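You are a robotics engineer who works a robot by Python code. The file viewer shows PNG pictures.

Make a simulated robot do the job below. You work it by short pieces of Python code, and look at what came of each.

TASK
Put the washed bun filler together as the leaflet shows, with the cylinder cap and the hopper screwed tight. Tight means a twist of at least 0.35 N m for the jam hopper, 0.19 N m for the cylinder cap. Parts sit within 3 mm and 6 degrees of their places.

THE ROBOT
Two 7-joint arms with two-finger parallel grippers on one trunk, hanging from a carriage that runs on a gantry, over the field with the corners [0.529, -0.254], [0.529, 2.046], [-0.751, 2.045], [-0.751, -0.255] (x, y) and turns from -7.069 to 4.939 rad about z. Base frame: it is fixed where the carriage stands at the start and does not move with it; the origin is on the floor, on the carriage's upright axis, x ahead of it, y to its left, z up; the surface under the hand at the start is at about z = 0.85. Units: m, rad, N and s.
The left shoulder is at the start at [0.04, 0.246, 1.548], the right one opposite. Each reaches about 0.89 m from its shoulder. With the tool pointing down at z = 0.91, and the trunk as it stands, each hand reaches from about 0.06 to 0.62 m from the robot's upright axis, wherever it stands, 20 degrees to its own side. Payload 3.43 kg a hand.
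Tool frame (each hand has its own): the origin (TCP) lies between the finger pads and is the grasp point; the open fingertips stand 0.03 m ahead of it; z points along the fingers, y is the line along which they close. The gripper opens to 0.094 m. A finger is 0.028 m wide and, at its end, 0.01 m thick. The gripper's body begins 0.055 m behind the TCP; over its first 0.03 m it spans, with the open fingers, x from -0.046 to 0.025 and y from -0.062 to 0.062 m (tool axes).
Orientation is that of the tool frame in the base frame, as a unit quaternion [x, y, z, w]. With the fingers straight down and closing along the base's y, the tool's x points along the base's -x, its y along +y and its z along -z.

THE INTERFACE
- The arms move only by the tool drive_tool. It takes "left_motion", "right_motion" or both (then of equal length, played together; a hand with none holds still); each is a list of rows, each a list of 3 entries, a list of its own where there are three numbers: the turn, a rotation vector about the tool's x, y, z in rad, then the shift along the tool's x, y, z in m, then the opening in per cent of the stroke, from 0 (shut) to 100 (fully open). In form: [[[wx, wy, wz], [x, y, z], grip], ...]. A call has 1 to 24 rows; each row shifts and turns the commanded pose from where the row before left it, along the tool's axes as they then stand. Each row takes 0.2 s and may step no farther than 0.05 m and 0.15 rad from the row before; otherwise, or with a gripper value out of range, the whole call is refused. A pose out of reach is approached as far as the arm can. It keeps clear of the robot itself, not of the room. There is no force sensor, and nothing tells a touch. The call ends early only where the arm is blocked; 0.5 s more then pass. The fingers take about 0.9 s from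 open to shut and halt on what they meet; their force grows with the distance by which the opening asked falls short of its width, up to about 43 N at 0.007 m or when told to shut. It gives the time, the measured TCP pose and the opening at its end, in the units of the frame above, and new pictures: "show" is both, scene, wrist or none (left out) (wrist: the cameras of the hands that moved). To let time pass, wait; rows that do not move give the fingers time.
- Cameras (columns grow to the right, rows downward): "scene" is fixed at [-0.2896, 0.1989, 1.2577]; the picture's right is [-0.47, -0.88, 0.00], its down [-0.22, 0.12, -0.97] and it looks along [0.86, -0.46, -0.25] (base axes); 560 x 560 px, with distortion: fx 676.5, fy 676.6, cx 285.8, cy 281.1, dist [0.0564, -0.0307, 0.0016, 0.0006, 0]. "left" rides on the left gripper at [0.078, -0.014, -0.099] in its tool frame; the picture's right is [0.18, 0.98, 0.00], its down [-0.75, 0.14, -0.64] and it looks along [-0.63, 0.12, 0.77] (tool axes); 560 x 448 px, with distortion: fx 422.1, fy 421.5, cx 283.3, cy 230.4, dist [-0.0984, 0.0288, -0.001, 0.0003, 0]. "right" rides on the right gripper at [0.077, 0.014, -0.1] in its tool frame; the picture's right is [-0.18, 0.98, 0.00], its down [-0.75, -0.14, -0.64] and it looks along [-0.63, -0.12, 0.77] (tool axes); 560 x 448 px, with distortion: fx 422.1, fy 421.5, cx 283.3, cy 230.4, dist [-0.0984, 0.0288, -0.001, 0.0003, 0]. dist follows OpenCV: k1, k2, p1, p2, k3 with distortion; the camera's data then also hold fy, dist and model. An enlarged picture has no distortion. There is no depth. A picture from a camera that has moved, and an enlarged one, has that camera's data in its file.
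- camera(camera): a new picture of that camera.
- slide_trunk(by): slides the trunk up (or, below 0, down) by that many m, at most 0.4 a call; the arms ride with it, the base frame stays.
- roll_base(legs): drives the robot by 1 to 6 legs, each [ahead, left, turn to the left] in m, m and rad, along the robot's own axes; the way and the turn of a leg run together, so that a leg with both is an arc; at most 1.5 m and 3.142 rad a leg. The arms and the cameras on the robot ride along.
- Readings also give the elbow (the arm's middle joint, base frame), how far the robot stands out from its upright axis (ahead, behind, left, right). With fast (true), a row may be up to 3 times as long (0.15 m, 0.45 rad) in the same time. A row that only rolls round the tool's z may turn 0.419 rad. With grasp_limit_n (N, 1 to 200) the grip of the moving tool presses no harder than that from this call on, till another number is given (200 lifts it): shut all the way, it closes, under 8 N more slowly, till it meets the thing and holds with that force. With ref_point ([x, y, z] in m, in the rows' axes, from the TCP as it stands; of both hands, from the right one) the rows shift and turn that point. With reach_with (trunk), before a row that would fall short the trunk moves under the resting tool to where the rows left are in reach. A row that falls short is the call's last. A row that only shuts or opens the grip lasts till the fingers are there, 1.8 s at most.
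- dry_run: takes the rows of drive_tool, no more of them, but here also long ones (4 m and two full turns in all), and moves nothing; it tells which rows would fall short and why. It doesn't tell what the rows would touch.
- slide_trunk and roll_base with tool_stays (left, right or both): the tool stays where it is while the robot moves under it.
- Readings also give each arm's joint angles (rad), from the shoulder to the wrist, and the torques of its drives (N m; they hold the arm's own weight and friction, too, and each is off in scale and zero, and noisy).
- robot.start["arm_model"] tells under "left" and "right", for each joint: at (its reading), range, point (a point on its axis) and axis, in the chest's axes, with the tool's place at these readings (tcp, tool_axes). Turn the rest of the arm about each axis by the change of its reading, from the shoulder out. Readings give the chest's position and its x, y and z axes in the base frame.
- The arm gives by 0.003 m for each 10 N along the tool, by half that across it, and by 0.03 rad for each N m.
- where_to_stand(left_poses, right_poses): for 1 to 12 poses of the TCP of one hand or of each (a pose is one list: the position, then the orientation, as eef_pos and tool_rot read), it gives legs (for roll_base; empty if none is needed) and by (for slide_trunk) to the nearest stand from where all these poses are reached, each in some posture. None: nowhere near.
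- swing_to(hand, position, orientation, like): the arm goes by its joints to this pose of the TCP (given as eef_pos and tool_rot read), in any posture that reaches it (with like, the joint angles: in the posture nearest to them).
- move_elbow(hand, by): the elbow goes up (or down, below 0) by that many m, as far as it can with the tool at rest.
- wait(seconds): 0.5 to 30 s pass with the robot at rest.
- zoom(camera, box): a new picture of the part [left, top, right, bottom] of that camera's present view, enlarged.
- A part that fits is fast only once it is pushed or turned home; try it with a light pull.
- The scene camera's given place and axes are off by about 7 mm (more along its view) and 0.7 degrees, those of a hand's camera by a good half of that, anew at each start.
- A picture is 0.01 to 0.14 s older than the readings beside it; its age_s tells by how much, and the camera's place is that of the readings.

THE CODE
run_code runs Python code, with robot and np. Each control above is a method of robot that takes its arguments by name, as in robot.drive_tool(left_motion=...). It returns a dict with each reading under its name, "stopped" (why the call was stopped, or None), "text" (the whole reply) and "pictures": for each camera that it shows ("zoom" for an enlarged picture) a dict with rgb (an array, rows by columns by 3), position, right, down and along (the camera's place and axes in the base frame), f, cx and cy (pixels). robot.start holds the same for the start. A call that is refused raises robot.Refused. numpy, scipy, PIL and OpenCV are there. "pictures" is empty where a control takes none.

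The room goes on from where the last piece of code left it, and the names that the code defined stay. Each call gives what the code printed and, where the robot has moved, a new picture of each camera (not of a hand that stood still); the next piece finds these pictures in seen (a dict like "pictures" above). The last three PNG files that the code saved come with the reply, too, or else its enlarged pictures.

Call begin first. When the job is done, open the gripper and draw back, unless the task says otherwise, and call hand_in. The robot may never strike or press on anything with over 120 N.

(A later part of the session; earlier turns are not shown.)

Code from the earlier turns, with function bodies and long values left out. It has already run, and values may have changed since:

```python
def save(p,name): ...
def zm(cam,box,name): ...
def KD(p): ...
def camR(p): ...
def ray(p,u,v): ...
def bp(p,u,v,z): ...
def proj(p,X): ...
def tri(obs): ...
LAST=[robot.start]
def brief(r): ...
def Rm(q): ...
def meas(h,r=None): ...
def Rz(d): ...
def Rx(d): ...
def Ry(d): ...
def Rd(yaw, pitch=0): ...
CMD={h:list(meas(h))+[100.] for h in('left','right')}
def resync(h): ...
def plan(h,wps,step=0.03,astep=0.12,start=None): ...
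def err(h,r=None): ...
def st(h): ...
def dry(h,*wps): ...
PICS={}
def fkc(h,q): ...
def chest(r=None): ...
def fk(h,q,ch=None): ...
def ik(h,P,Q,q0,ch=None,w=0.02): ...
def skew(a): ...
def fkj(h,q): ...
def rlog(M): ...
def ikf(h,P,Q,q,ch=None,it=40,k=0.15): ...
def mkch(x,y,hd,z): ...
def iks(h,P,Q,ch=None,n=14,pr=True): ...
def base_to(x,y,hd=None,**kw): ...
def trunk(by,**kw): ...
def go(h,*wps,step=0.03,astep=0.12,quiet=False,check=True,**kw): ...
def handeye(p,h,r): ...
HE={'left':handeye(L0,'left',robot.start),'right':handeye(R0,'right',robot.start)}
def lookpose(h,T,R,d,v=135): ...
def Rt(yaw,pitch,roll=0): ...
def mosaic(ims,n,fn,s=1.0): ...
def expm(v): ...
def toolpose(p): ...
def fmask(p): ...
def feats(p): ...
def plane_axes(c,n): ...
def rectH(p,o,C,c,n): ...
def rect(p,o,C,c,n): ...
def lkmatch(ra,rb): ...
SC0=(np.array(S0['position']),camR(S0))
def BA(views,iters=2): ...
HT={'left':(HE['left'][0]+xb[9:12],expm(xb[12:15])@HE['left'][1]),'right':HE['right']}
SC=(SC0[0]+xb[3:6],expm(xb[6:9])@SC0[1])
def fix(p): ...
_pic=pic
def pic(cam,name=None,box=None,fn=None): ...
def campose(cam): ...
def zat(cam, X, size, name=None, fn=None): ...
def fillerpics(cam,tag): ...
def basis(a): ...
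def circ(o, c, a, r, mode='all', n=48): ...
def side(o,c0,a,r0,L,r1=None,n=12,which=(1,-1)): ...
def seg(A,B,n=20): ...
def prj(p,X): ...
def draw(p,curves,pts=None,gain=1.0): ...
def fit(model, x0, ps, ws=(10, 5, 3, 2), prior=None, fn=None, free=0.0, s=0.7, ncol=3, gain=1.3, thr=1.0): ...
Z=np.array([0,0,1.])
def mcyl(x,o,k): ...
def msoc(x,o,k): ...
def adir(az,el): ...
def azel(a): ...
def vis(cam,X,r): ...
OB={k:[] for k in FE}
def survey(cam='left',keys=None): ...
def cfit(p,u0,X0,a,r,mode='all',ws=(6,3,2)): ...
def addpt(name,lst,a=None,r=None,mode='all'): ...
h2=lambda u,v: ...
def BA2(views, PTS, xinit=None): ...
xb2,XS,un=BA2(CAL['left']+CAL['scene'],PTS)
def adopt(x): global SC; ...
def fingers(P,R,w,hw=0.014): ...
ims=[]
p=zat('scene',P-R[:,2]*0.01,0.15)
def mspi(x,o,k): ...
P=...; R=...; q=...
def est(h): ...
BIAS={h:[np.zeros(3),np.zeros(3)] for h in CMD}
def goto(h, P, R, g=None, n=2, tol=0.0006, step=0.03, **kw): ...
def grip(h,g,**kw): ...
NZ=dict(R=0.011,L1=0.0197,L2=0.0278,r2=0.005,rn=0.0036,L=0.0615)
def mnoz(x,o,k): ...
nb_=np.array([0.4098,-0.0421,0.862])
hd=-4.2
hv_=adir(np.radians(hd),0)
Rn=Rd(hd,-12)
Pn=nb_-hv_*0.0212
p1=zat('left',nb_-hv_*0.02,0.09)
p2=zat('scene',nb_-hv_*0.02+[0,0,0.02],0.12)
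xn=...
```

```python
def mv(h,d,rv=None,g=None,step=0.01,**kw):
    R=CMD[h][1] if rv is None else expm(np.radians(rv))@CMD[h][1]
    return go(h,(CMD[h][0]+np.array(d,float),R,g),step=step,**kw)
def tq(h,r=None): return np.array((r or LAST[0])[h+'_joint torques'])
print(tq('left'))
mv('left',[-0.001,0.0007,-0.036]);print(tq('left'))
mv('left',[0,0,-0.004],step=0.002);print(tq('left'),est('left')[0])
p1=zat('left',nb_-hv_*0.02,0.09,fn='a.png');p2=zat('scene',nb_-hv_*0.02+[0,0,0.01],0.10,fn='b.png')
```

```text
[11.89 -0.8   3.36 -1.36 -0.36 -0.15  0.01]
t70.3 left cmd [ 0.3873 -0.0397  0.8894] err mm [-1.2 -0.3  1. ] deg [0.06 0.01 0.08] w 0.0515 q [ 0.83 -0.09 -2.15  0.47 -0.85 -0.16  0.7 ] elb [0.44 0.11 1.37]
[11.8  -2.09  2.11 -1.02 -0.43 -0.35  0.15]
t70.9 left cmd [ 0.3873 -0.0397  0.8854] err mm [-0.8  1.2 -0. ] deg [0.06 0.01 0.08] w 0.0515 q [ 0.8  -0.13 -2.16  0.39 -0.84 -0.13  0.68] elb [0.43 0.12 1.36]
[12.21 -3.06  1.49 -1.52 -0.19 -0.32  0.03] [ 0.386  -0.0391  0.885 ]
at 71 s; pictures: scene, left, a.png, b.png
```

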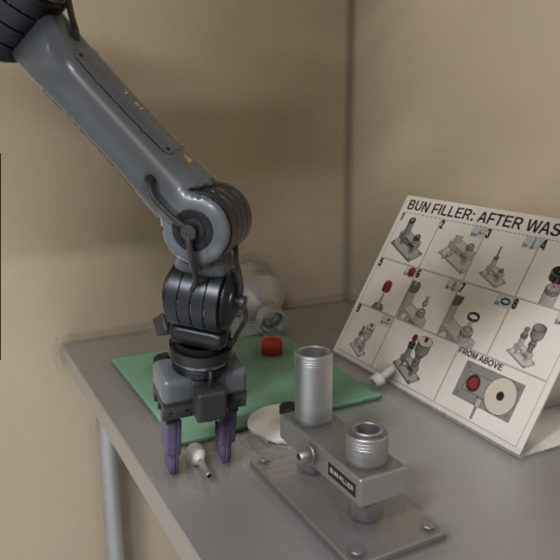

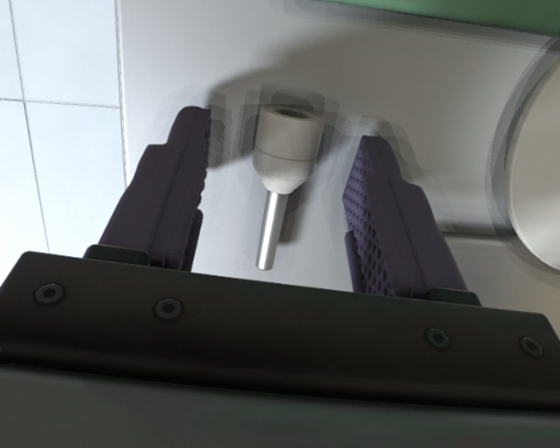

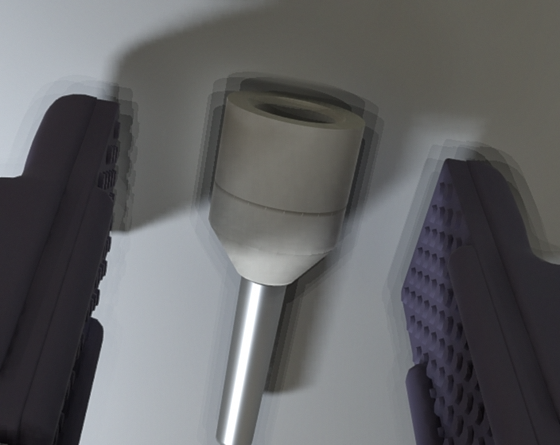

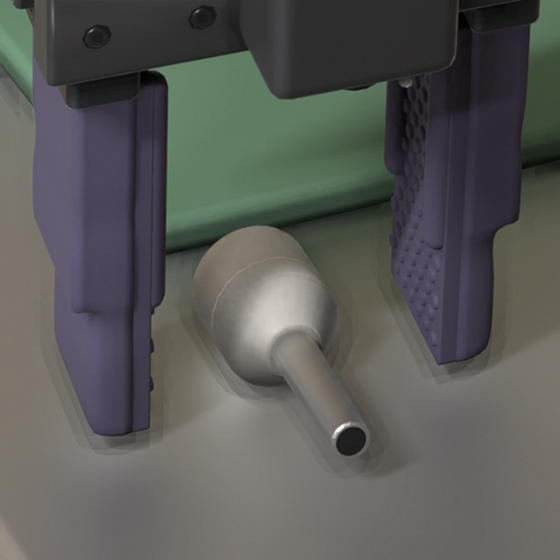

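```python
grip('left',32)
grip('left',0,grasp_limit_n=15)
grip('left',0,grasp_limit_n=200)
mv('left',[0,0,0.03])
def inhand(p):
    # the same picture with its camera data in the tool frame
    q=dict(p);t,C=HT[p['cam']];q['position']=t;q['right'],q['down'],q['along']=C.T;return q
P,R=est('left');c=P+hv_*0.0212+[0,0,0.862-0.8851]
p1=zat('left',c-hv_*0.02,0.08);p2=zat('scene',c-hv_*0.025,0.08)
def mnoz2(x,o,k):
    c=x[:3];a=adir(x[3],x[4]);R,L1,L2,r2,rn,L=NZ.values()
    cv=[side(o,c+a*L1,a,R,L2-L1,r2),side(o,c+a*(L2+0.008),a,rn,L-L2-0.009)]
    if k==0: cv+=[circ(o,c,a,R,(-60,60))]
    else: cv+=[circ(o,c+a*L,a,0.0027,'all',n=24),circ(o,c,a,R,(-50,50))]
    return cv
xn=fit(mnoz2,np.r_[c,np.radians(175.8),0],[p1,p2],ws=(12,8,5,3,2),fn='a.png',s=1,ncol=2,free=0.0007,prior=[.01,.01,.01,.3,.3]);print(np.degrees(xn[3:]))
P,R=p1['tool'];print(R.T@(xn[:3]-P),R.T@adir(*xn[3:]))
```

```text
grip 0.0297 None
grip 0.0213 None
grip 0.0208 None
t74.6 left cmd [ 0.3873 -0.0397  0.9154] err mm [-2.7  0.8 -0.8] deg [0.06 0.01 0.08] w 0.0208 q [ 0.92  0.01 -2.1   0.72 -0.9  -0.25  0.78] elb [0.48 0.09 1.39]
fit [ 0.4063 -0.0382  0.8874  3.1027  0.1051] med res mm 0.103 ('shifts', [[1.8, 0.1, 8.8], [-0.0, -0.1, -0.0]])
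[177.771    6.0237]
[ 0.0147 -0.0026  0.0323] [-0.9493  0.0347 -0.3125]
at 75 s; pictures: scene, left, a.png
```

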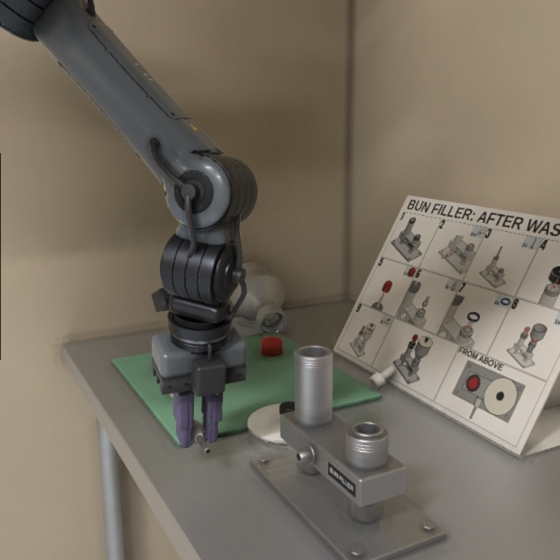

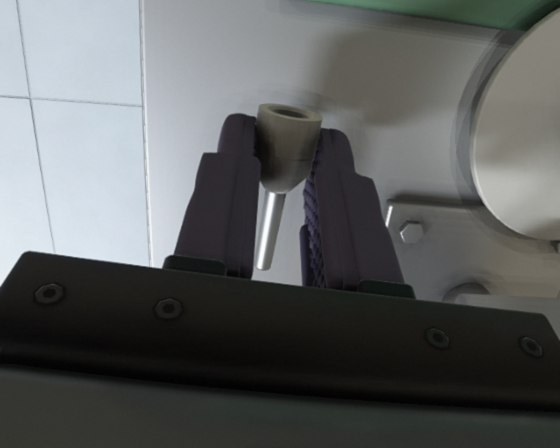

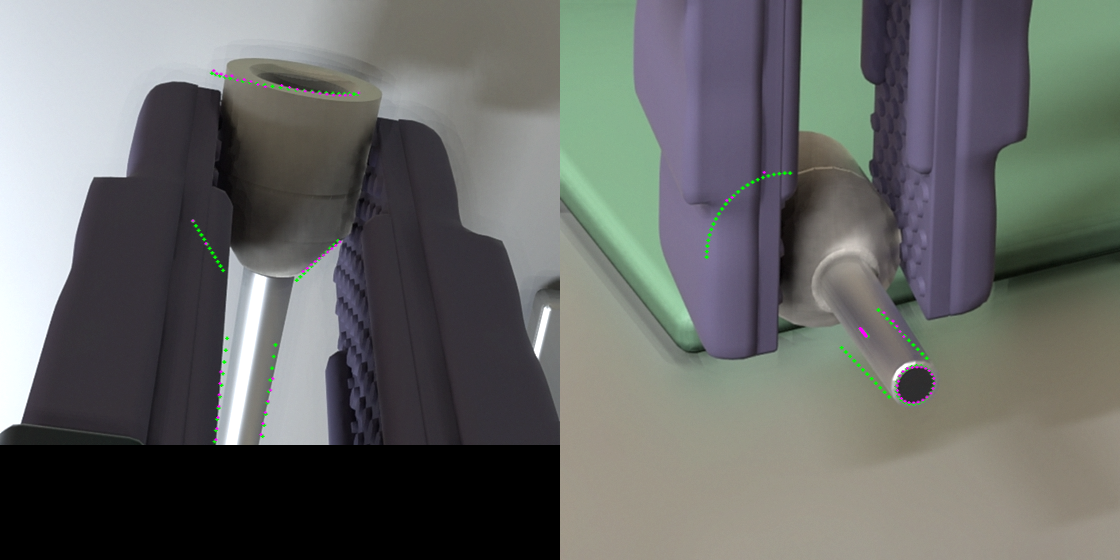

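```python
def mnozh(x,o,k):
    c=x[:3];a=np.array([-np.cos(x[3]),x[4],-np.sin(x[3])]);a/=np.linalg.norm(a);R,L1,L2,r2,rn,L=NZ.values()
    return [circ(o,c,a,R,(110,250)),circ(o,c,a,R,(-70,70)),side(o,c+a*(L2+0.008),a,rn,L-L2-0.009),side(o,c,a,R,0.003,n=4),circ(o,c+a*L,a,rn-0.0003,(130,230),n=16)]
p1=pic('left',None,[190,85,390,280])
xh=fit(mnozh,[0.0162,0,0.027,np.radians(12),0],[inhand(p1)],ws=(8,5,3,2),fn='b.png',s=1,ncol=1,prior=[.002,.002,.002,.03,.03]);print(np.degrees(xh[3:]))
Ri=Rd(-90,-12);spt=np.array([0.264,-0.1055,0.9067])
Pi=spt+[0,0.015,0]-Ri@np.array([0.0162,0,0.027]);print(Pi)
go('left',([0.385,-0.04,1.0],Rn),([0.30,-0.03,1.02],Ri),([Pi[0],-0.045,1.0],Ri),([Pi[0],-0.045,Pi[2]+0.01],Ri))
goto('left',Pi,Ri,tol=0.001,n=1,step=0.01)
p1=zat('left',spt+[0,0.01,0],0.07,fn='a.png');p2=zat('scene',spt+[0,0.03,0],0.11,fn='c.png')
```

```text
fit [ 0.0173  0.0001  0.0275  0.2137 -0.0028] med res mm 0.031 
[12.2432 -0.1617]
[ 0.264  -0.069   0.9297]
t79.2 left cmd [ 0.264  -0.045   0.9397] err mm [-2.1 -0.3  1. ] deg [ 0.3   0.16 -0.02] w 0.0208 q [ 0.99 -0.07 -2.2   0.92 -0.68 -0.34 -0.5 ] elb [0.45 0.08 1.4 ]
t80.4 left at [ 0.2628 -0.0695  0.9301] off [-1.2 -0.5  0.3] [ 0.11 -0.22  0.02] bias [-0.3 -0.6 -0.1] w 0.0208 q [ 0.94 -0.12 -2.18  0.73 -0.67 -0.27 -0.6 ] elb [0.44 0.09 1.39]
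at 80 s; pictures: scene, left, b.png, a.png, c.png
```

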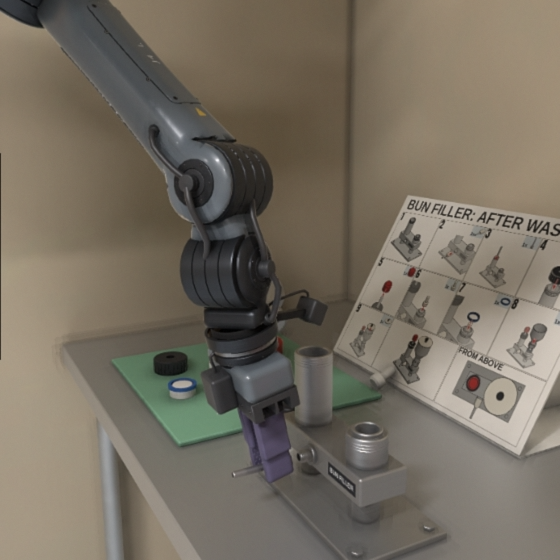

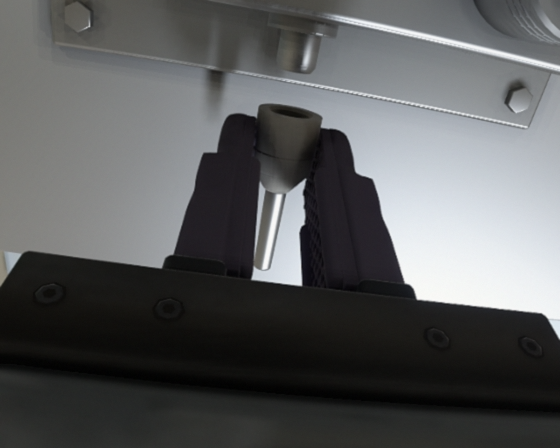

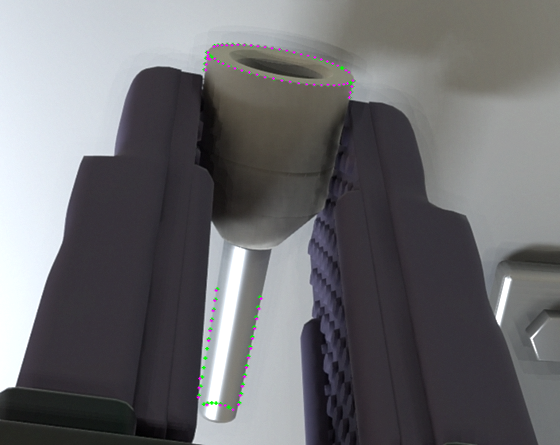

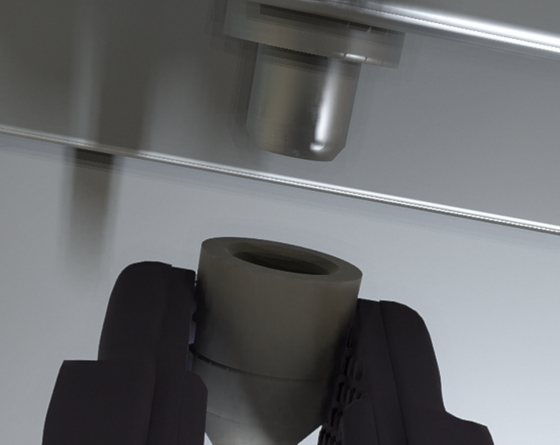

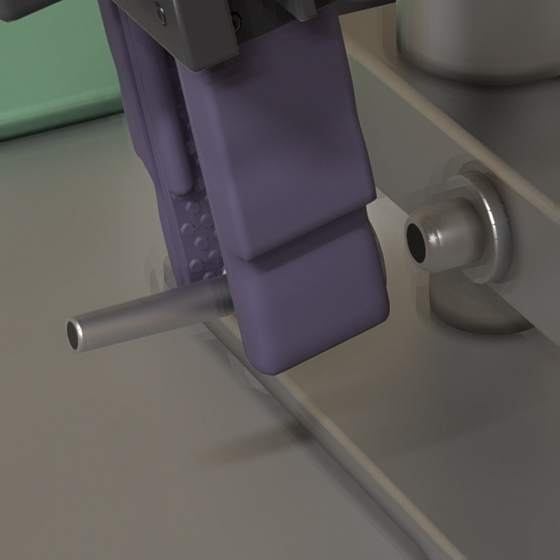

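```python
Y=np.array([0,1.,0])
def mrel(x,o,k):
    c=x[:3];a=adir(x[3],x[4]);R,L1,L2,r2,rn,_=NZ.values();L=x[7]
    cv=[side(o,spt-Y*0.0095,Y,0.0065,0.006)]
    if k==0: cv+=[circ(o,c,a,R,(110,250)),circ(o,c,a,R,(-70,70)),side(o,c,a,R,0.003,n=4),side(o,c+a*0.04,a,x[5],L-0.041,x[6]),circ(o,c+a*L,a,x[6]-0.0003,(130,230),n=16)]
    else: cv+=[circ(o,spt,Y,0.004),side(o,c+a*0.04,a,x[5],L-0.041,x[6]),circ(o,c+a*L,a,0.0027,n=24)]
    return cv
def nozrel(x0=None,gap=0.015):
    P,R=est('left');c=P+R@np.array([0.0173,0,0.0275])
    p1=pic('left',None,[150,0,430,280]);p2=zat('scene',(c+Y*0.06+spt)/2,0.095)
    x=fit(mrel,np.r_[c,np.pi/2,0,0.0038,0.0034,0.0615],[p1,p2],ws=(10,6,3,2),fn='a.png',s=1,ncol=2,free=0.001,prior=[.003]*3+[.03,.03,.0005,.0005,.001])
    print('rel mm',(x[:3]-spt)*1000,'angles',np.degrees(x[3:5]));return x
x=nozrel()
```

```text
fit [ 0.2627 -0.0959  0.9049  1.5582  0.0376  0.0044  0.0034  0.0652] med res mm 0.051 ('shifts', [[-0.1, 4.0, -1.0], [0.1, -0.0, -0.1]])
rel mm [-1.3157  9.5887 -1.7859] angles [89.2785  2.1546]
at 80 s; pictures: a.png
```

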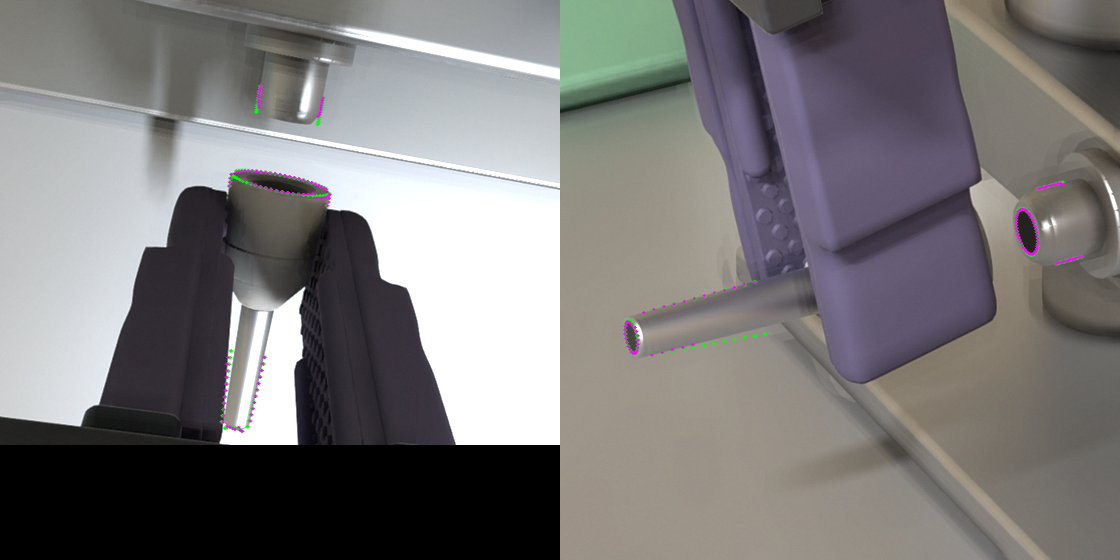

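```python
def mrel(x,o,k):
    c=x[:3];a=adir(x[3],x[4]);R=0.011;L=0.0616
    cv=[side(o,spt-Y*0.0095,Y,0.0065,0.006)]
    if k==0: cv+=[circ(o,c,a,R,(110,250)),side(o,c,a,R,0.003,n=4),circ(o,c+a*L,a,0.003,(-50,50),n=16),side(o,c+a*0.045,a,0.0036,0.015,0.0035),circ(o,spt,Y,0.0055,(-50,50),n=20)]
    else: cv+=[circ(o,spt,Y,0.004),circ(o,c+a*L,a,0.0026,n=32)]
    return cv
def nozrel():
    P,R=est('left');c=P+R@np.array([0.017,0,0.0273])
    p1=pic('left',None,[150,0,430,280]);p2=zat('scene',(c+Y*0.06+spt)/2,0.095)
    x=fit(mrel,np.r_[c,np.pi/2,0],[p1,p2],ws=(8,5,3,2),fn='a.png',s=1,ncol=2,free=0.0007,prior=[.003]*3+[.02,.002])
    print('rel mm',(x[:3]-spt)*1000,'angles',np.degrees(x[3:5]),'from tool',(c-spt)*1000);return x
x=nozrel()
```

```text
fit [ 0.2628 -0.0921  0.9067  1.5485  0.0006] med res mm 0.047 ('shifts', [[-0.1, 0.1, -1.1], [4.0, -2.2, -2.5]])
rel mm [-1.1686 13.4449  0.0522] angles [88.7219  0.0359] from tool [-1.0991 13.7452  0.1383]
at 80 s; pictures: a.png
```

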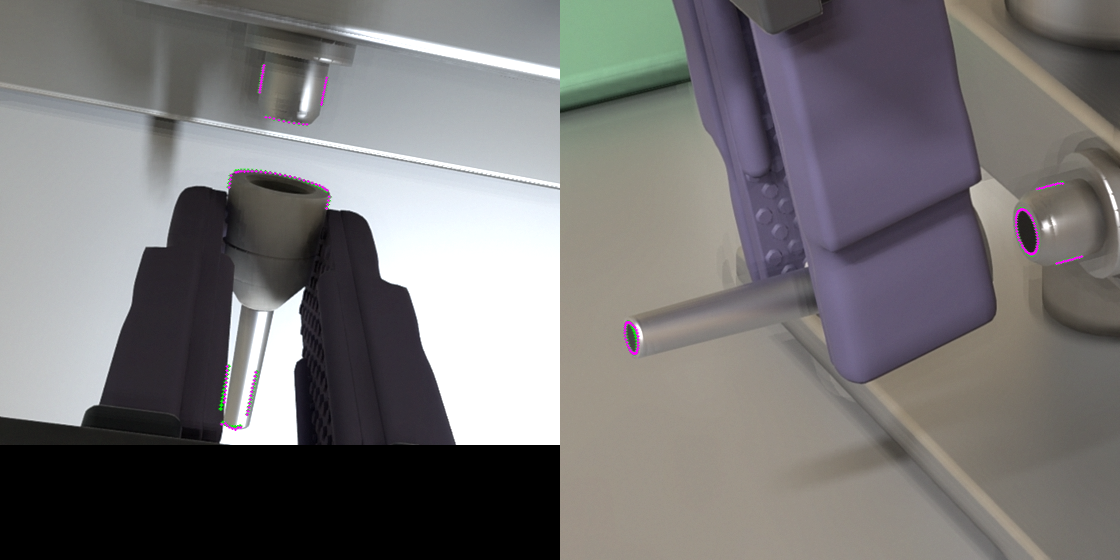

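```python
def onplane(p,u,n,X0):
    o,d=ray(p,*u);n=np.array(n,float);return o+d*((np.array(X0)-o)@n)/(d@n)
mv('left',[0.0011,-0.010,0],step=0.004)
def nozrel():
    P,R=est('left');c=P+R@np.array([0.017,0,0.0273])
    p1=pic('left',None,[220,40,370,160],'b.png');p2=zat('scene',c+Y*0.0616,0.03)
    u,r=cfit(p2,prj(p2,c+Y*0.0616)[0],c+Y*0.0616,Y,0.0025,ws=(20,10,5,3))
    print('tip seen by scene, at tool x',(onplane(p2,u,[1,0,0],c)-spt-Y*0.0616)*1000,'at spigot x',(onplane(p2,u,[1,0,0],spt)-spt-Y*0.0616)*1000,r,'tool',(c-spt)*1000)
    m=lambda x,o,k:[side(o,np.array([x[0],x[2],spt[2]])-Y*0.0095,Y,0.0065,0.006),circ(o,np.array([x[1],x[3],spt[2]]),Y,0.011,(110,250)),side(o,np.array([x[1],x[3],spt[2]]),Y,0.011,0.003,n=6)]
    x=fit(m,[spt[0],c[0],spt[1],c[1]],[p1],ws=(10,6,3,2),prior=[.003,.003,.0005,.003]);print('dx mm',(x[1]-x[0])*1000)
    mosaic([draw(p1,m(x,p1['position'],0),gain=1.5),draw(p2,[circ(p2['position'],onplane(p2,u,[1,0,0],c),Y,r)])],2,'a.png')
nozrel();print(tq('left'))
```

```text
t81.5 left cmd [ 0.2654 -0.0784  0.9298] err mm [-1.8  0.7  0.9] deg [ 0.33 -0.15 -0.02] w 0.0208 q [ 0.94 -0.14 -2.18  0.68 -0.67 -0.24 -0.62] elb [0.43 0.09 1.4 ]
tip seen by scene, at tool x [-0.1336  4.0258  2.2872] at spigot x [-0.      3.968   2.2053] 0.002666943308004855 tool [-0.1336  4.1517  1.0283]
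fit [ 0.2633  0.2636 -0.1055 -0.1015] med res mm 0.046 
dx mm 0.332540244880275
[11.65 -4.06  3.35 -1.71  0.49 -0.25  0.09]
at 81 s; pictures: scene, left, b.png, a.png
```

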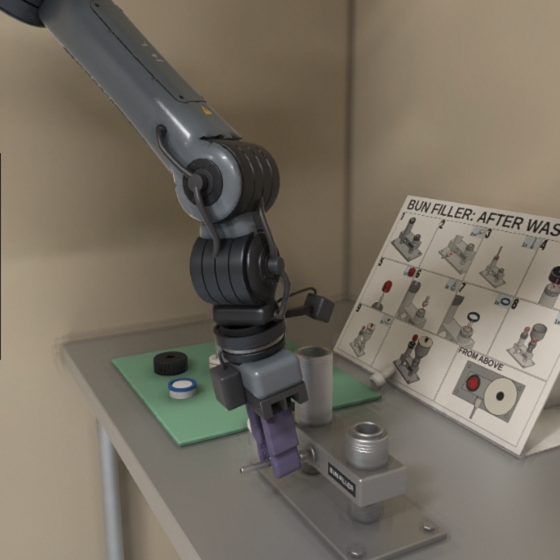

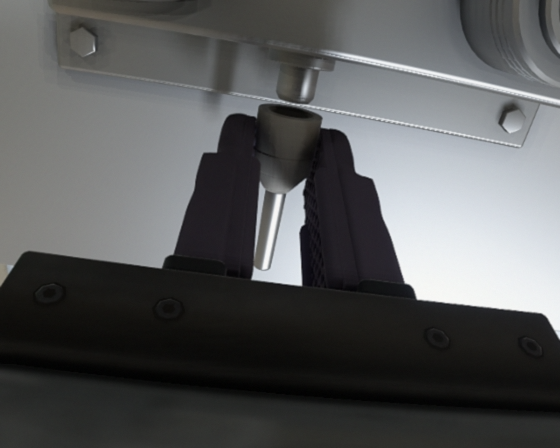

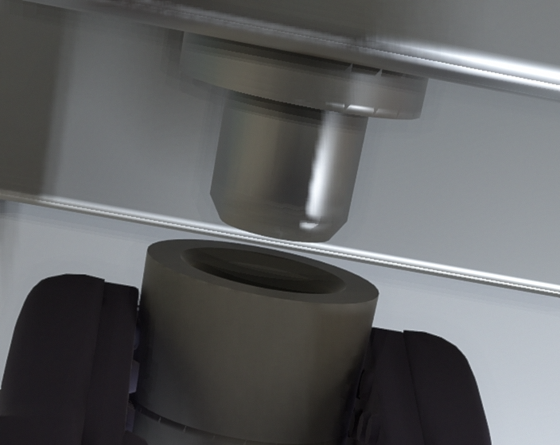

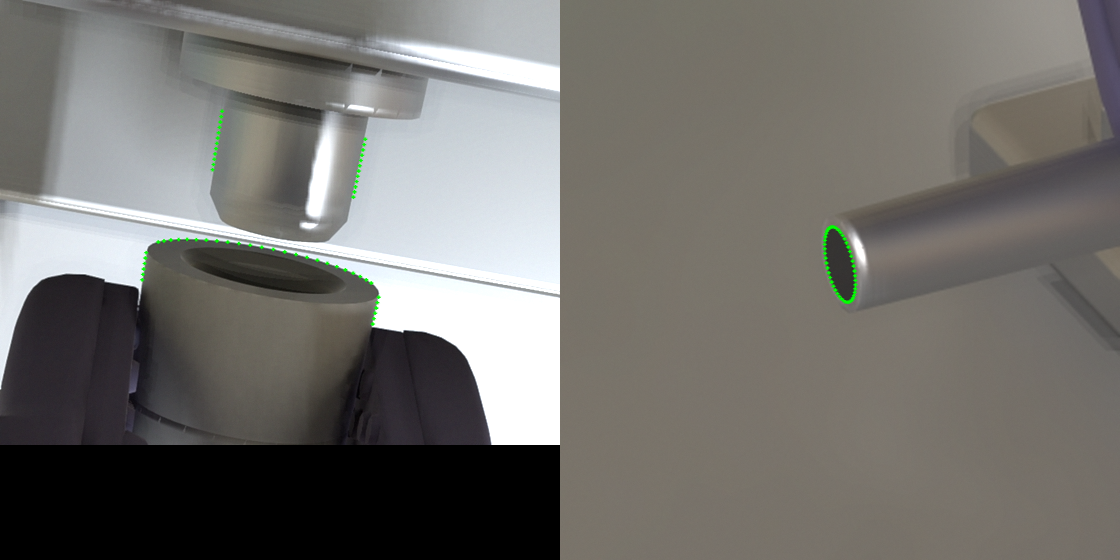

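```python
c=spt+[0.0003,0.004,0]
p2=zat('scene',c+Y*0.048,0.04);p3=zat('scene',c,0.04)
o=p2['position']
ims=[]
tipw=onplane(p2,cfit(p2,prj(p2,c+Y*0.0616+Z*0.002)[0],c+Y*0.0616,Y,0.0026)[0],[1,0,0],c);print(tipw-c)
ims.append(draw(p2,[side(o,tipw,-Y,0.0036,0.033,n=8)],gain=1.8))
ims.append(draw(p3,[circ(o,c+Z*0.001,Y,0.011,n=40),circ(o,spt,Y,0.004,n=16)],gain=1.8))
mosaic(ims,2,'a.png',1.3)
```

```text
[0.     0.0614 0.002 ]
at 81 s; pictures: a.png
```

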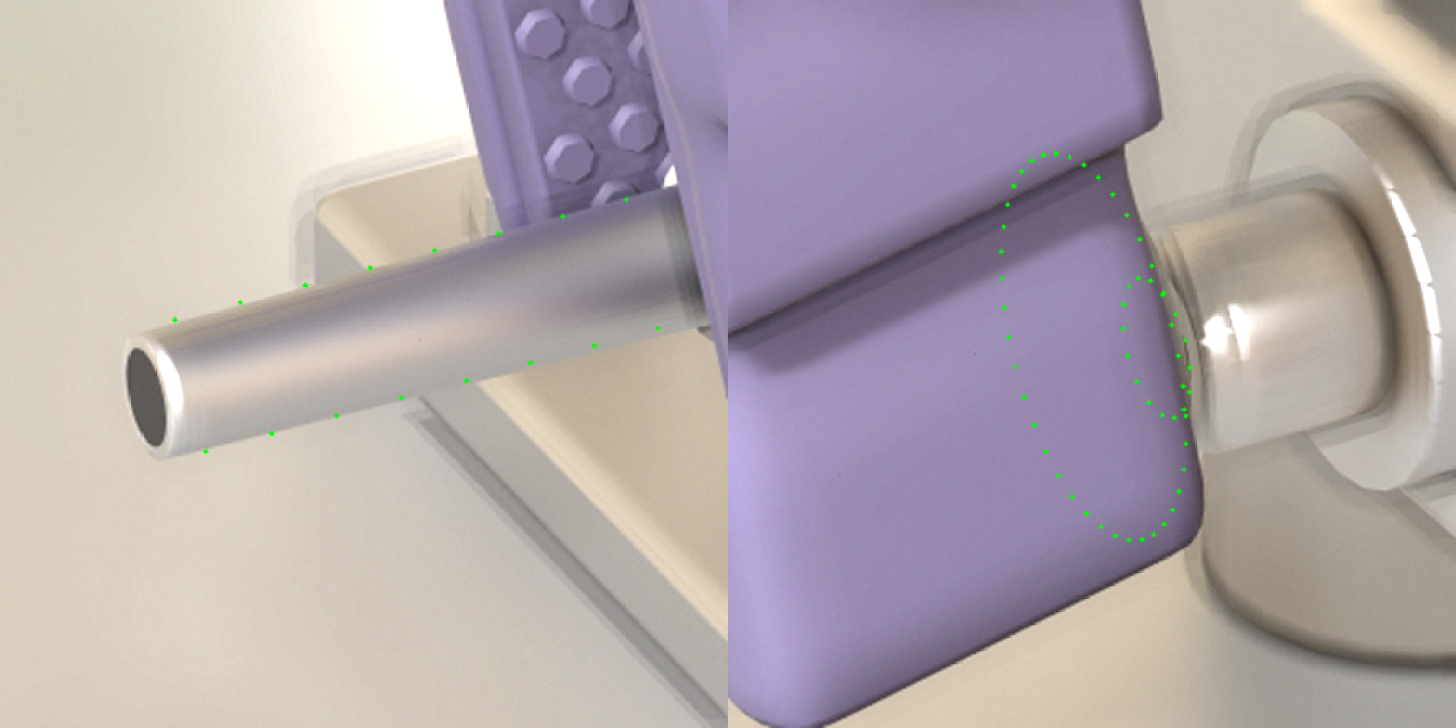

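```python
def tipoff():
    P,R=est('left');c=P+R@np.array([0.017,0,0.026]);p2=zat('scene',c+Y*0.0616,0.03)
    u,r=cfit(p2,prj(p2,c+Y*0.0616)[0],c+Y*0.0616,Y,0.0026,ws=(25,10,5,3))
    d=(onplane(p2,u,[1,0,0],spt)-spt-Y*0.0616)*1000;print('  hub from spigot tip (scene)',d,'r',round(r*1000,2),'tool',(c-spt)*1000,'tq',tq('left'));return d
mv('left',[-0.0002,-0.001,-0.0017],step=0.002);d=tipoff()
if abs(d[2])>0.5: mv('left',[0,0,-d[2]/1000],step=0.002);d=tipoff()
mv('left',[0,-0.006,0],step=0.0015);d=tipoff()
pic('left',None,[220,40,370,160],'a.png');
```

```text
t82.0 left cmd [ 0.2652 -0.0794  0.9281] err mm [-1.1  0.   0.5] deg [ 0.33 -0.15 -0.02] w 0.0208 q [ 0.93 -0.14 -2.18  0.66 -0.67 -0.23 -0.63] elb [0.43 0.09 1.39]
  hub from spigot tip (scene) [-0.      3.0257  0.249 ] r 2.66 tool [0.663  3.0471 0.5948] tq [12.64 -3.75  2.94 -0.77  0.32 -0.37  0.12]
t82.9 left cmd [ 0.2652 -0.0854  0.9281] err mm [-0.8  2.1  2.2] deg [ 0.32  0.01 -0.12] w 0.0208 q [ 0.93 -0.16 -2.18  0.63 -0.67 -0.21 -0.64] elb [0.42 0.1  1.39]
  hub from spigot tip (scene) [-0.     -1.1137 -0.1638] r 2.66 tool [ 0.2148 -0.0856  0.7833] tq [13.06 -1.82  3.1  -3.29  1.08 -0.79  0.06]
at 83 s; pictures: scene, left, a.png
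```

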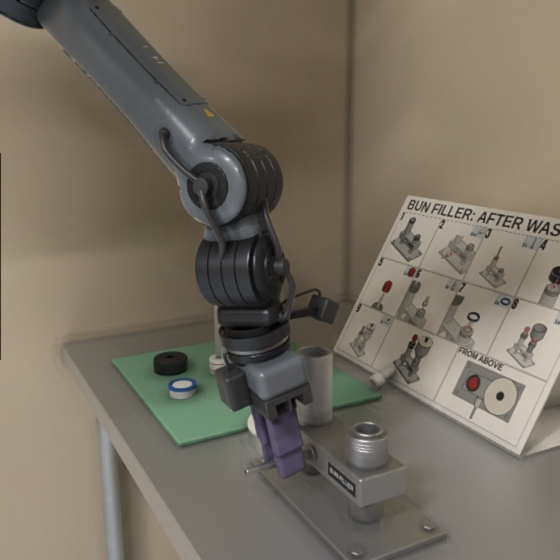

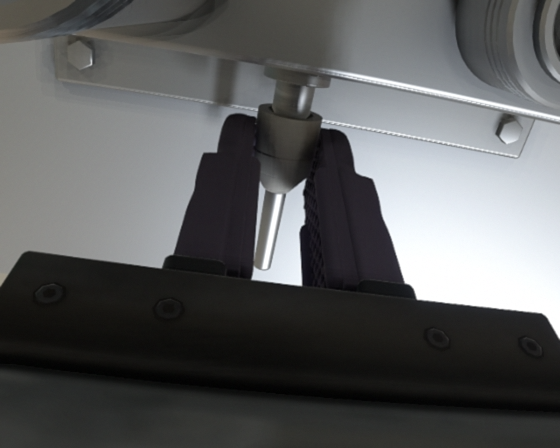

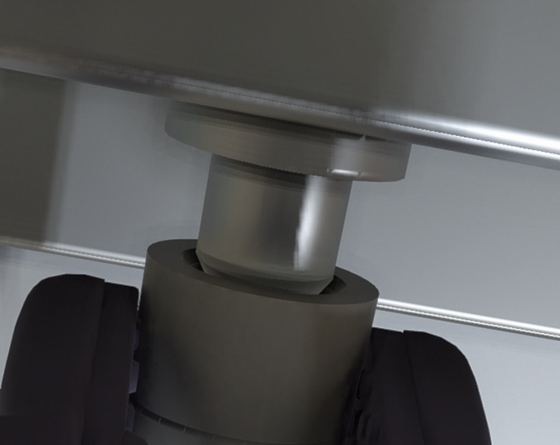

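```python
for i in range(3):
    mv('left',[0,-0.003,0],step=0.0015);d=tipoff()
pic('left',None,[220,40,370,160],'a.png');
```

```text
t83.6 left cmd [ 0.2652 -0.0884  0.9281] err mm [-2.2  1.   1.8] deg [ 0.25 -0.06 -0.03] w 0.0208 q [ 0.92 -0.17 -2.18  0.6  -0.67 -0.19 -0.65] elb [0.42 0.1  1.39]
  hub from spigot tip (scene) [-0.     -5.2244  0.0798] r 2.66 tool [ 0.1469 -4.4183  0.5425] tq [11.93 -3.29  2.87 -2.37  1.25 -0.69  0.14]
t84.3 left cmd [ 0.2652 -0.0914  0.9281] err mm [-1.   2.5  1.5] deg [ 0.49 -0.15 -0.02] w 0.0208 q [ 0.91 -0.16 -2.12  0.59 -0.68 -0.22 -0.7 ] elb [0.42 0.09 1.39]
  hub from spigot tip (scene) [-0.     -6.0968  0.1735] r 2.66 tool [-0.3399 -5.7383  0.7986] tq [12.82 -3.19  3.02 -3.84  1.58 -1.09  0.05]
t85.0 left cmd [ 0.2652 -0.0944  0.9281] err mm [-1.8  4.9  1.9] deg [ 0.57 -0.06 -0.03] w 0.0208 q [ 0.91 -0.16 -2.12  0.58 -0.68 -0.22 -0.71] elb [0.42 0.1  1.39]
  hub from spigot tip (scene) [-0.     -6.7598  0.4168] r 2.66 tool [-0.2107 -6.5149  0.9278] tq [14.4  -2.66  3.84 -4.17  2.22 -1.48  0.06]
at 85 s; pictures: scene, left, a.png
```

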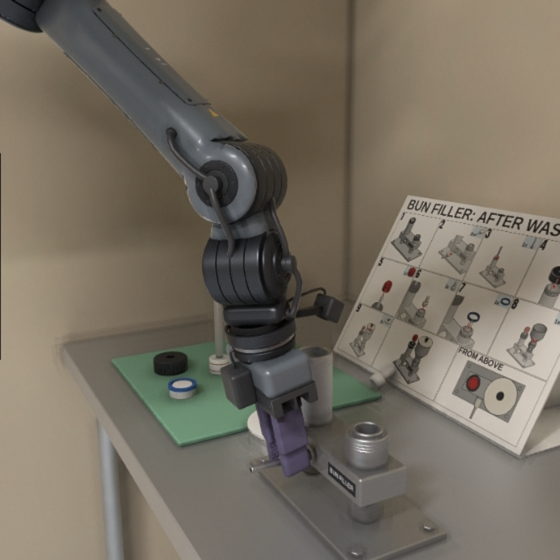

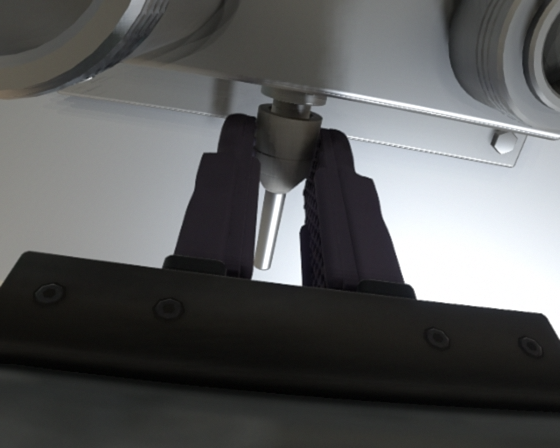

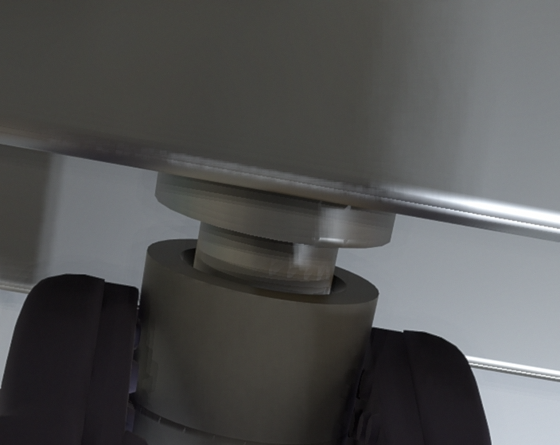

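```python
def force(h,t0,r=None):
    r=r or LAST[0];c,C=chest(r);_,_,_,J=fkj(h,np.array(r[h+'_joint angles']));w=1/np.array([1,1,.7,.7,.25,.2,.1])
    F=np.linalg.lstsq((J[:3]*w).T,(tq(h,r)-t0)*w,rcond=None)[0];return C@F
t0n=np.array([12.3,-3.9,3.1,-1.2,0.3,-0.3,0.08]);print(force('left',t0n))
for i in range(4):
    mv('left',[0,-0.0025,0],step=0.00125);d=tipoff();F=force('left',t0n);print('  F',F)
    if d[1]<-10.7 or abs(F[1])>25: break
pic('left',None,[220,40,370,160],'a.png');
```

```text
[ -2.2768 -11.1301 -10.2919]
t85.6 left cmd [ 0.2652 -0.0969  0.9281] err mm [-1.1  7.   0.5] deg [ 0.57 -0.23 -0.01] w 0.0208 q [ 0.91 -0.17 -2.12  0.56 -0.68 -0.21 -0.72] elb [0.41 0.1  1.39]
  hub from spigot tip (scene) [-0.     -7.9393  0.3877] r 2.65 tool [ 0.2421 -6.9088 -0.0049] tq [14.79 -2.45  3.4  -3.89  3.01 -1.79  0.05]
  F [ -3.7749 -14.7071 -15.0351]
t86.2 left cmd [ 0.2652 -0.0994  0.9281] err mm [-0.8  6.2  1.2] deg [ 0.41 -0.23 -0.01] w 0.0208 q [ 0.9  -0.18 -2.12  0.53 -0.68 -0.19 -0.73] elb [0.42 0.1  1.39]
  hub from spigot tip (scene) [ -0.     -11.7121   0.2297] r 2.66 tool [  0.1514 -10.8273   0.4356] tq [13.84 -1.74  3.1  -4.27  2.53 -1.51  0.16]
  F [ -2.6866 -13.1801 -15.3078]
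at 86 s; pictures: scene, left, a.png
```

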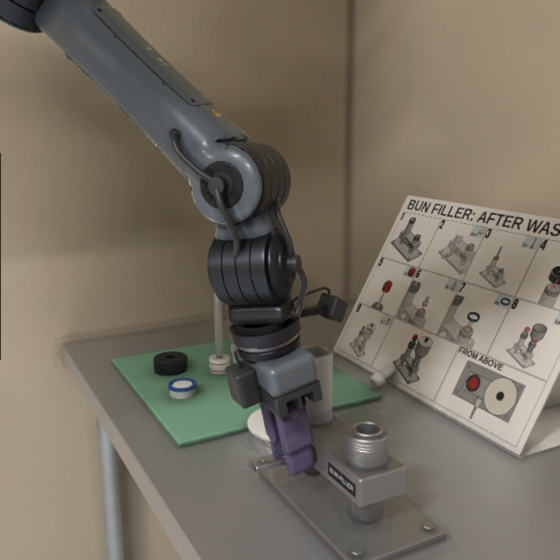

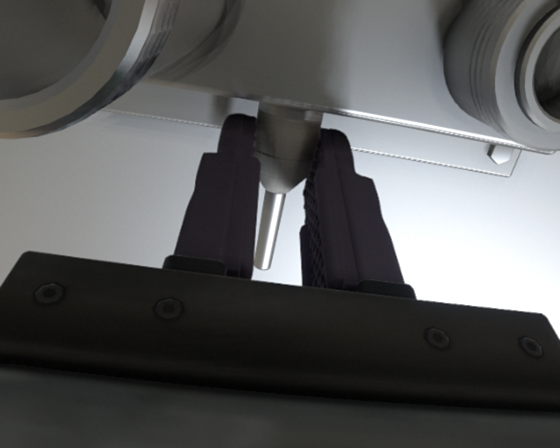

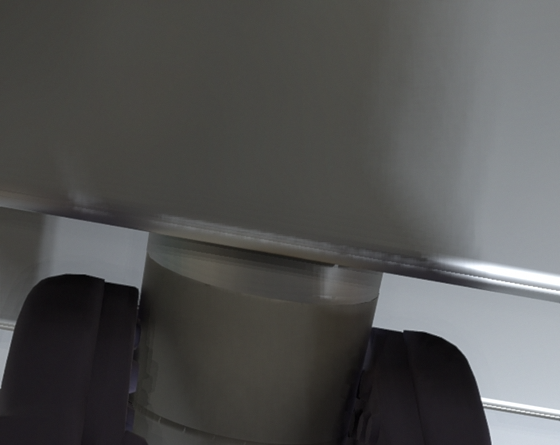

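```python
mv('left',[0,-0.0015,0],step=0.0015);d=tipoff()
mv('left',[0,0.0075,0],step=0.0015);d=tipoff()
mv('left',[0,0.0025,0],step=0.00125);d=tipoff()
mv('left',[0,-0.003,0],step=0.0015);d=tipoff()
grip('left',45)
mv('left',[0,0.008,0.0],step=0.004)
mv('left',[0,0.02,0.04],step=0.01)
mv('left',[0,0.0,0.05],step=0.02)
zat('scene',spt+Y*0.02,0.09,fn='a.png');zat('left',spt+Y*0.01,0.09,fn='b.png');
```

```text
t86.7 left cmd [ 0.2652 -0.1009  0.9281] err mm [-0.8  7.6  1.2] deg [ 0.41 -0.23 -0.01] w 0.0208 q [ 0.9  -0.19 -2.12  0.52 -0.68 -0.19 -0.73] elb [0.41 0.1  1.39]
  hub from spigot tip (scene) [ -0.     -11.7301   0.2702] r 2.66 tool [  0.1342 -10.87     0.4089] tq [14.82 -2.55  2.88 -4.51  3.32 -1.78  0.03]
t87.8 left cmd [ 0.2652 -0.0934  0.9281] err mm [-0.7  0.3  1.1] deg [0.16 0.02 0.04] w 0.0208 q [ 0.91 -0.17 -2.12  0.56 -0.68 -0.21 -0.72] elb [0.42 0.1  1.39]
  hub from spigot tip (scene) [ -0.     -11.7385  -0.1717] r 2.65 tool [ -0.1768 -10.9479   0.3814] tq [11.45 -4.39  3.32 -0.88  0.69 -0.28  0.13]
t88.4 left cmd [ 0.2652 -0.0909  0.9281] err mm [-0.7 -2.   1. ] deg [-0.08  0.11  0.11] w 0.0208 q [ 0.91 -0.16 -2.12  0.57 -0.67 -0.22 -0.71] elb [0.42 0.1  1.39]
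  hub from spigot tip (scene) [ -0.     -11.7137  -0.4384] r 2.66 tool [  0.0285 -11.3285   0.6522] tq [10.96 -4.27  2.49 -0.11 -0.28  0.13  0.07]
t89.0 left cmd [ 0.2652 -0.0939  0.9281] err mm [-0.7  1.   1.1] deg [ 0.08 -0.06  0.05] w 0.0208 q [ 0.91 -0.17 -2.12  0.56 -0.67 -0.22 -0.72] elb [0.42 0.1  1.39]
  hub from spigot tip (scene) [ -0.     -11.694   -0.3607] r 2.65 tool [  0.0106 -11.2453   0.6461] tq [11.36 -3.45  2.43 -0.67  0.33 -0.3   0.08]
grip 0.0428 None
t90.5 left cmd [ 0.2652 -0.0859  0.9281] err mm [-1.3 -0.2 -0.2] deg [-0.08 -0.06  0.05] w 0.0428 q [ 0.91 -0.15 -2.12  0.61 -0.67 -0.24 -0.7 ] elb [0.42 0.1  1.39]
t91.8 left cmd [ 0.2652 -0.0659  0.9681] err mm [ 0.2 -0.7  1.2] deg [-0.08 -0.06  0.05] w 0.0428 q [ 1.02 -0.   -2.07  0.99 -0.76 -0.4  -0.57] elb [0.47 0.07 1.42]
t92.9 left cmd [ 0.2652 -0.0659  1.0181] err mm [-2.  -2.4 -0.4] deg [-0.08 -0.06  0.05] w 0.0428 q [ 1.11  0.06 -2.    1.18 -0.87 -0.45 -0.49] elb [0.5  0.05 1.44]
at 93 s; pictures: scene, left, a.png, b.png
```

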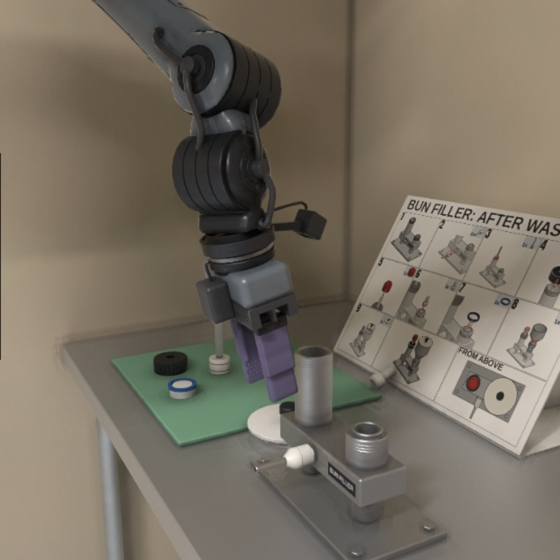

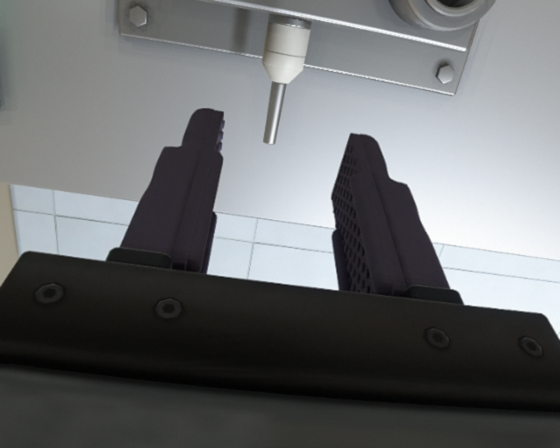

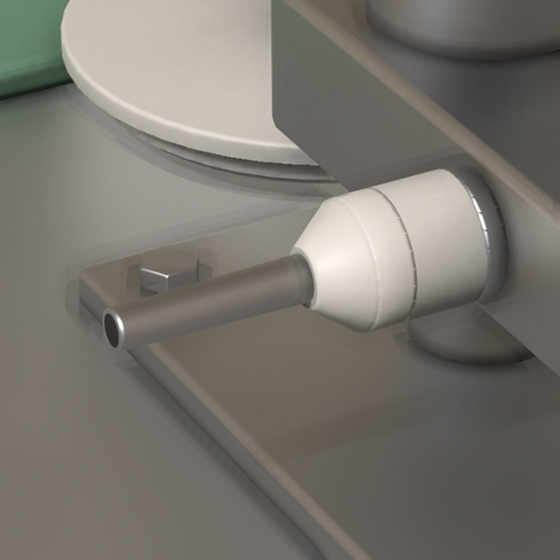

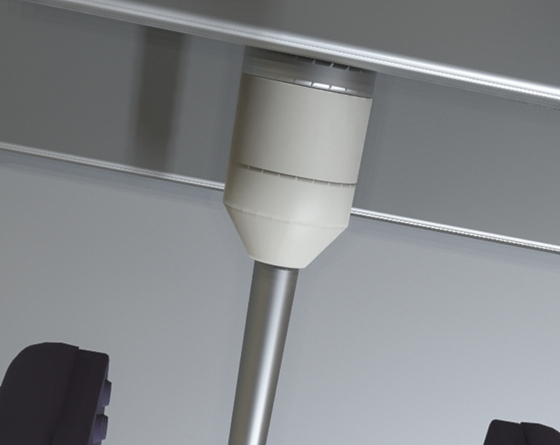

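```python
go('left',([0.30,-0.05,1.10],Rd(-60,-5),60),([0.45,-0.04,1.10],Rd(60,0)))
base_to(0.27,0.29)
for h in BIAS: BIAS[h]=[np.zeros(3),np.zeros(3)]
rod=np.array([0.6406,-0.1717,0.9893])
goto('left',rod+[0,0,0.06],Rd(60),g=45,tol=0.0015,n=1)
def mpis(x,o,k):
    t=x[:3];a=np.array([x[3],x[4],1.]);a/=np.linalg.norm(a);L,Hh,R,r=x[5:9];b=t-a*L
    return [side(o,b,a,R,Hh,n=8),circ(o,b+a*Hh,a,R-0.0003,(95,150),n=20),circ(o,b+a*Hh,a,R-0.0003,(210,265),n=20),circ(o,b+a*0.0005,a,R-0.0003,(-70,70)),side(o,t-a*0.03,a,r,0.027),circ(o,t,a,r-0.001,(120,240),n=20)]
p1=zat('left',rod-Z*0.06,0.11);p2=zat('scene',rod-Z*0.065,0.16)
xq=fit(mpis,np.r_[rod,0,0,0.133,0.022,0.0155,0.005],[p1,p2],ws=(10,6,3,2),fn='a.png',s=1,ncol=2,free=0.0007,prior=[.003]*3+[.005,.005]+[.003]*4)
```

```text
t98.0 left cmd [ 0.45 -0.04  1.1 ] err mm [-1.2 -0.5 -0.4] deg [-0.16  0.04 -0.16] w 0.0567 q [ 0.98  0.64 -1.48  1.58 -1.28 -0.46  1.87] elb [0.68 0.11 1.45]
t 99.4 stopped None
left [ 0.472  -0.1372  1.1015] [0.867 0.498 0.    0.   ] w 0.0567 q [ 0.979  0.641 -1.485  1.58  -1.279 -0.464  1.866] elb [0.7038 0.0135 1.4484]
right [-0.148  -0.0457  1.3261] [ 0.698  0.716  0.    -0.001] w 0.0939 q [-0.339  2.274 -0.194  2.271 -0.709  0.169  2.403] elb [-0.2316  0.1365  1.7978]
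base [0.2713, 0.2893, -1.545] out [0.521, 0.094, 0.497, 0.591] chest [0.2705, 0.2876, 1.605]
t102.4 left at [ 0.6402 -0.1716  1.0501] off [-0.4  0.1  0.8] [ 0.01 -0.    0.16] bias [ 1.2  0.5 -3.3] w 0.0427 q [ 0.94  0.82 -1.51  1.26 -1.05 -0.27  1.39] elb [0.75 0.05 1.46]
fit [ 0.6404 -0.1714  0.9865 -0.0036 -0.0006  0.1257  0.0186  0.0162  0.006 ] med res mm 0.060 ('shifts', [[-0.0, -1.9, 0.1], [0.0, 0.0, -0.1]])
at 102 s; pictures: scene, right, left, a.png
```

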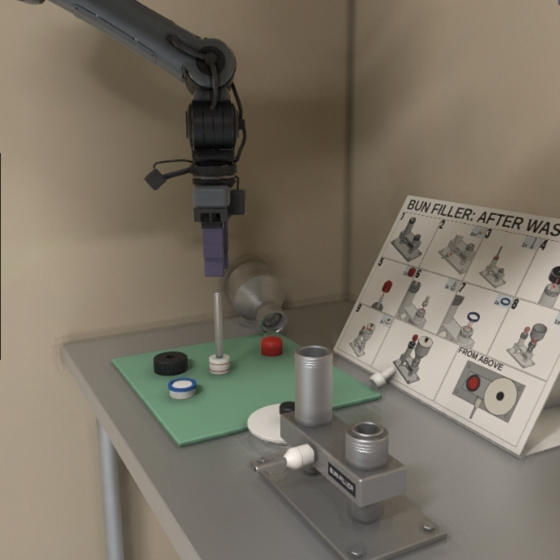

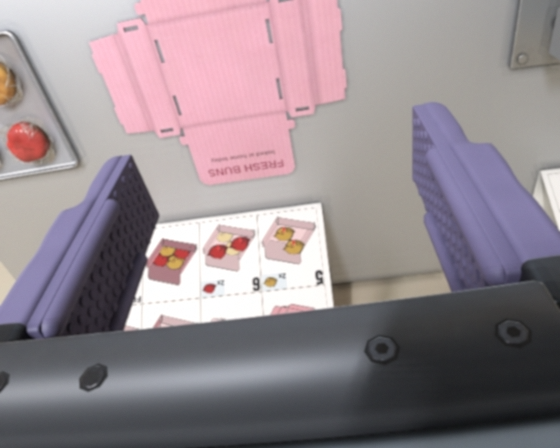

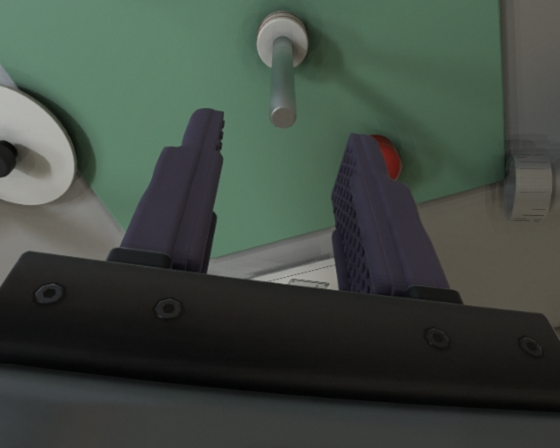

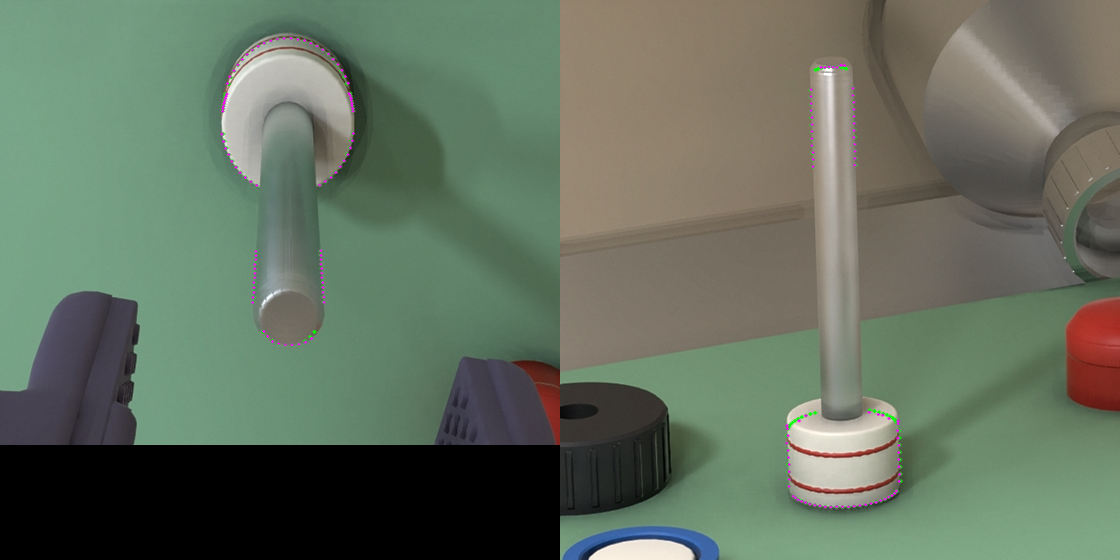

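```python
xq=fit(mpis,np.r_[rod,0,0,0.1325,0.025,0.016,0.006],[p1,p2],ws=(4,3,2),fn='a.png',s=1,ncol=2,free=0.0007,prior=[.003]*3+[.002,.002]+[.003]*4)
P,R=p1['tool'];print('tool',P)
mv('left',[0,-0.0005,-0.055],step=0.015)
p3=pic('left',None,[180,0,400,260],'b.png')
x=fit(lambda x,o,k:[circ(o,x[:3],Z,0.005,(100,260)),side(o,x[:3]-Z*0.03,Z,0.006,0.026)],rod,[p3],ws=(12,6,3),prior=[.003,.003,.0003]);P,R=p3['tool'];print(R.T@(x-P))
```

```text
fit [ 0.6406 -0.1715  0.9892 -0.0037 -0.001   0.1308  0.0248  0.016   0.006 ] med res mm 0.066 ('shifts', [[-0.0, -1.3, -1.5], [0.0, 0.0, 0.0]])
tool [ 0.6402 -0.1716  1.0501]
t103.6 left cmd [ 0.6394 -0.1727  0.9976] err mm [ 0.7  3.3 -1. ] deg [ 0.09 -0.08 -0.03] w 0.0427 q [ 0.88  0.72 -1.53  1.07 -0.94 -0.24  1.29] elb [0.72 0.04 1.43]
fit [ 0.6404 -0.1722  0.9875] med res mm 0.030 
[-0.0018  0.0017  0.0089]
at 104 s; pictures: scene, left, a.png, b.png
```

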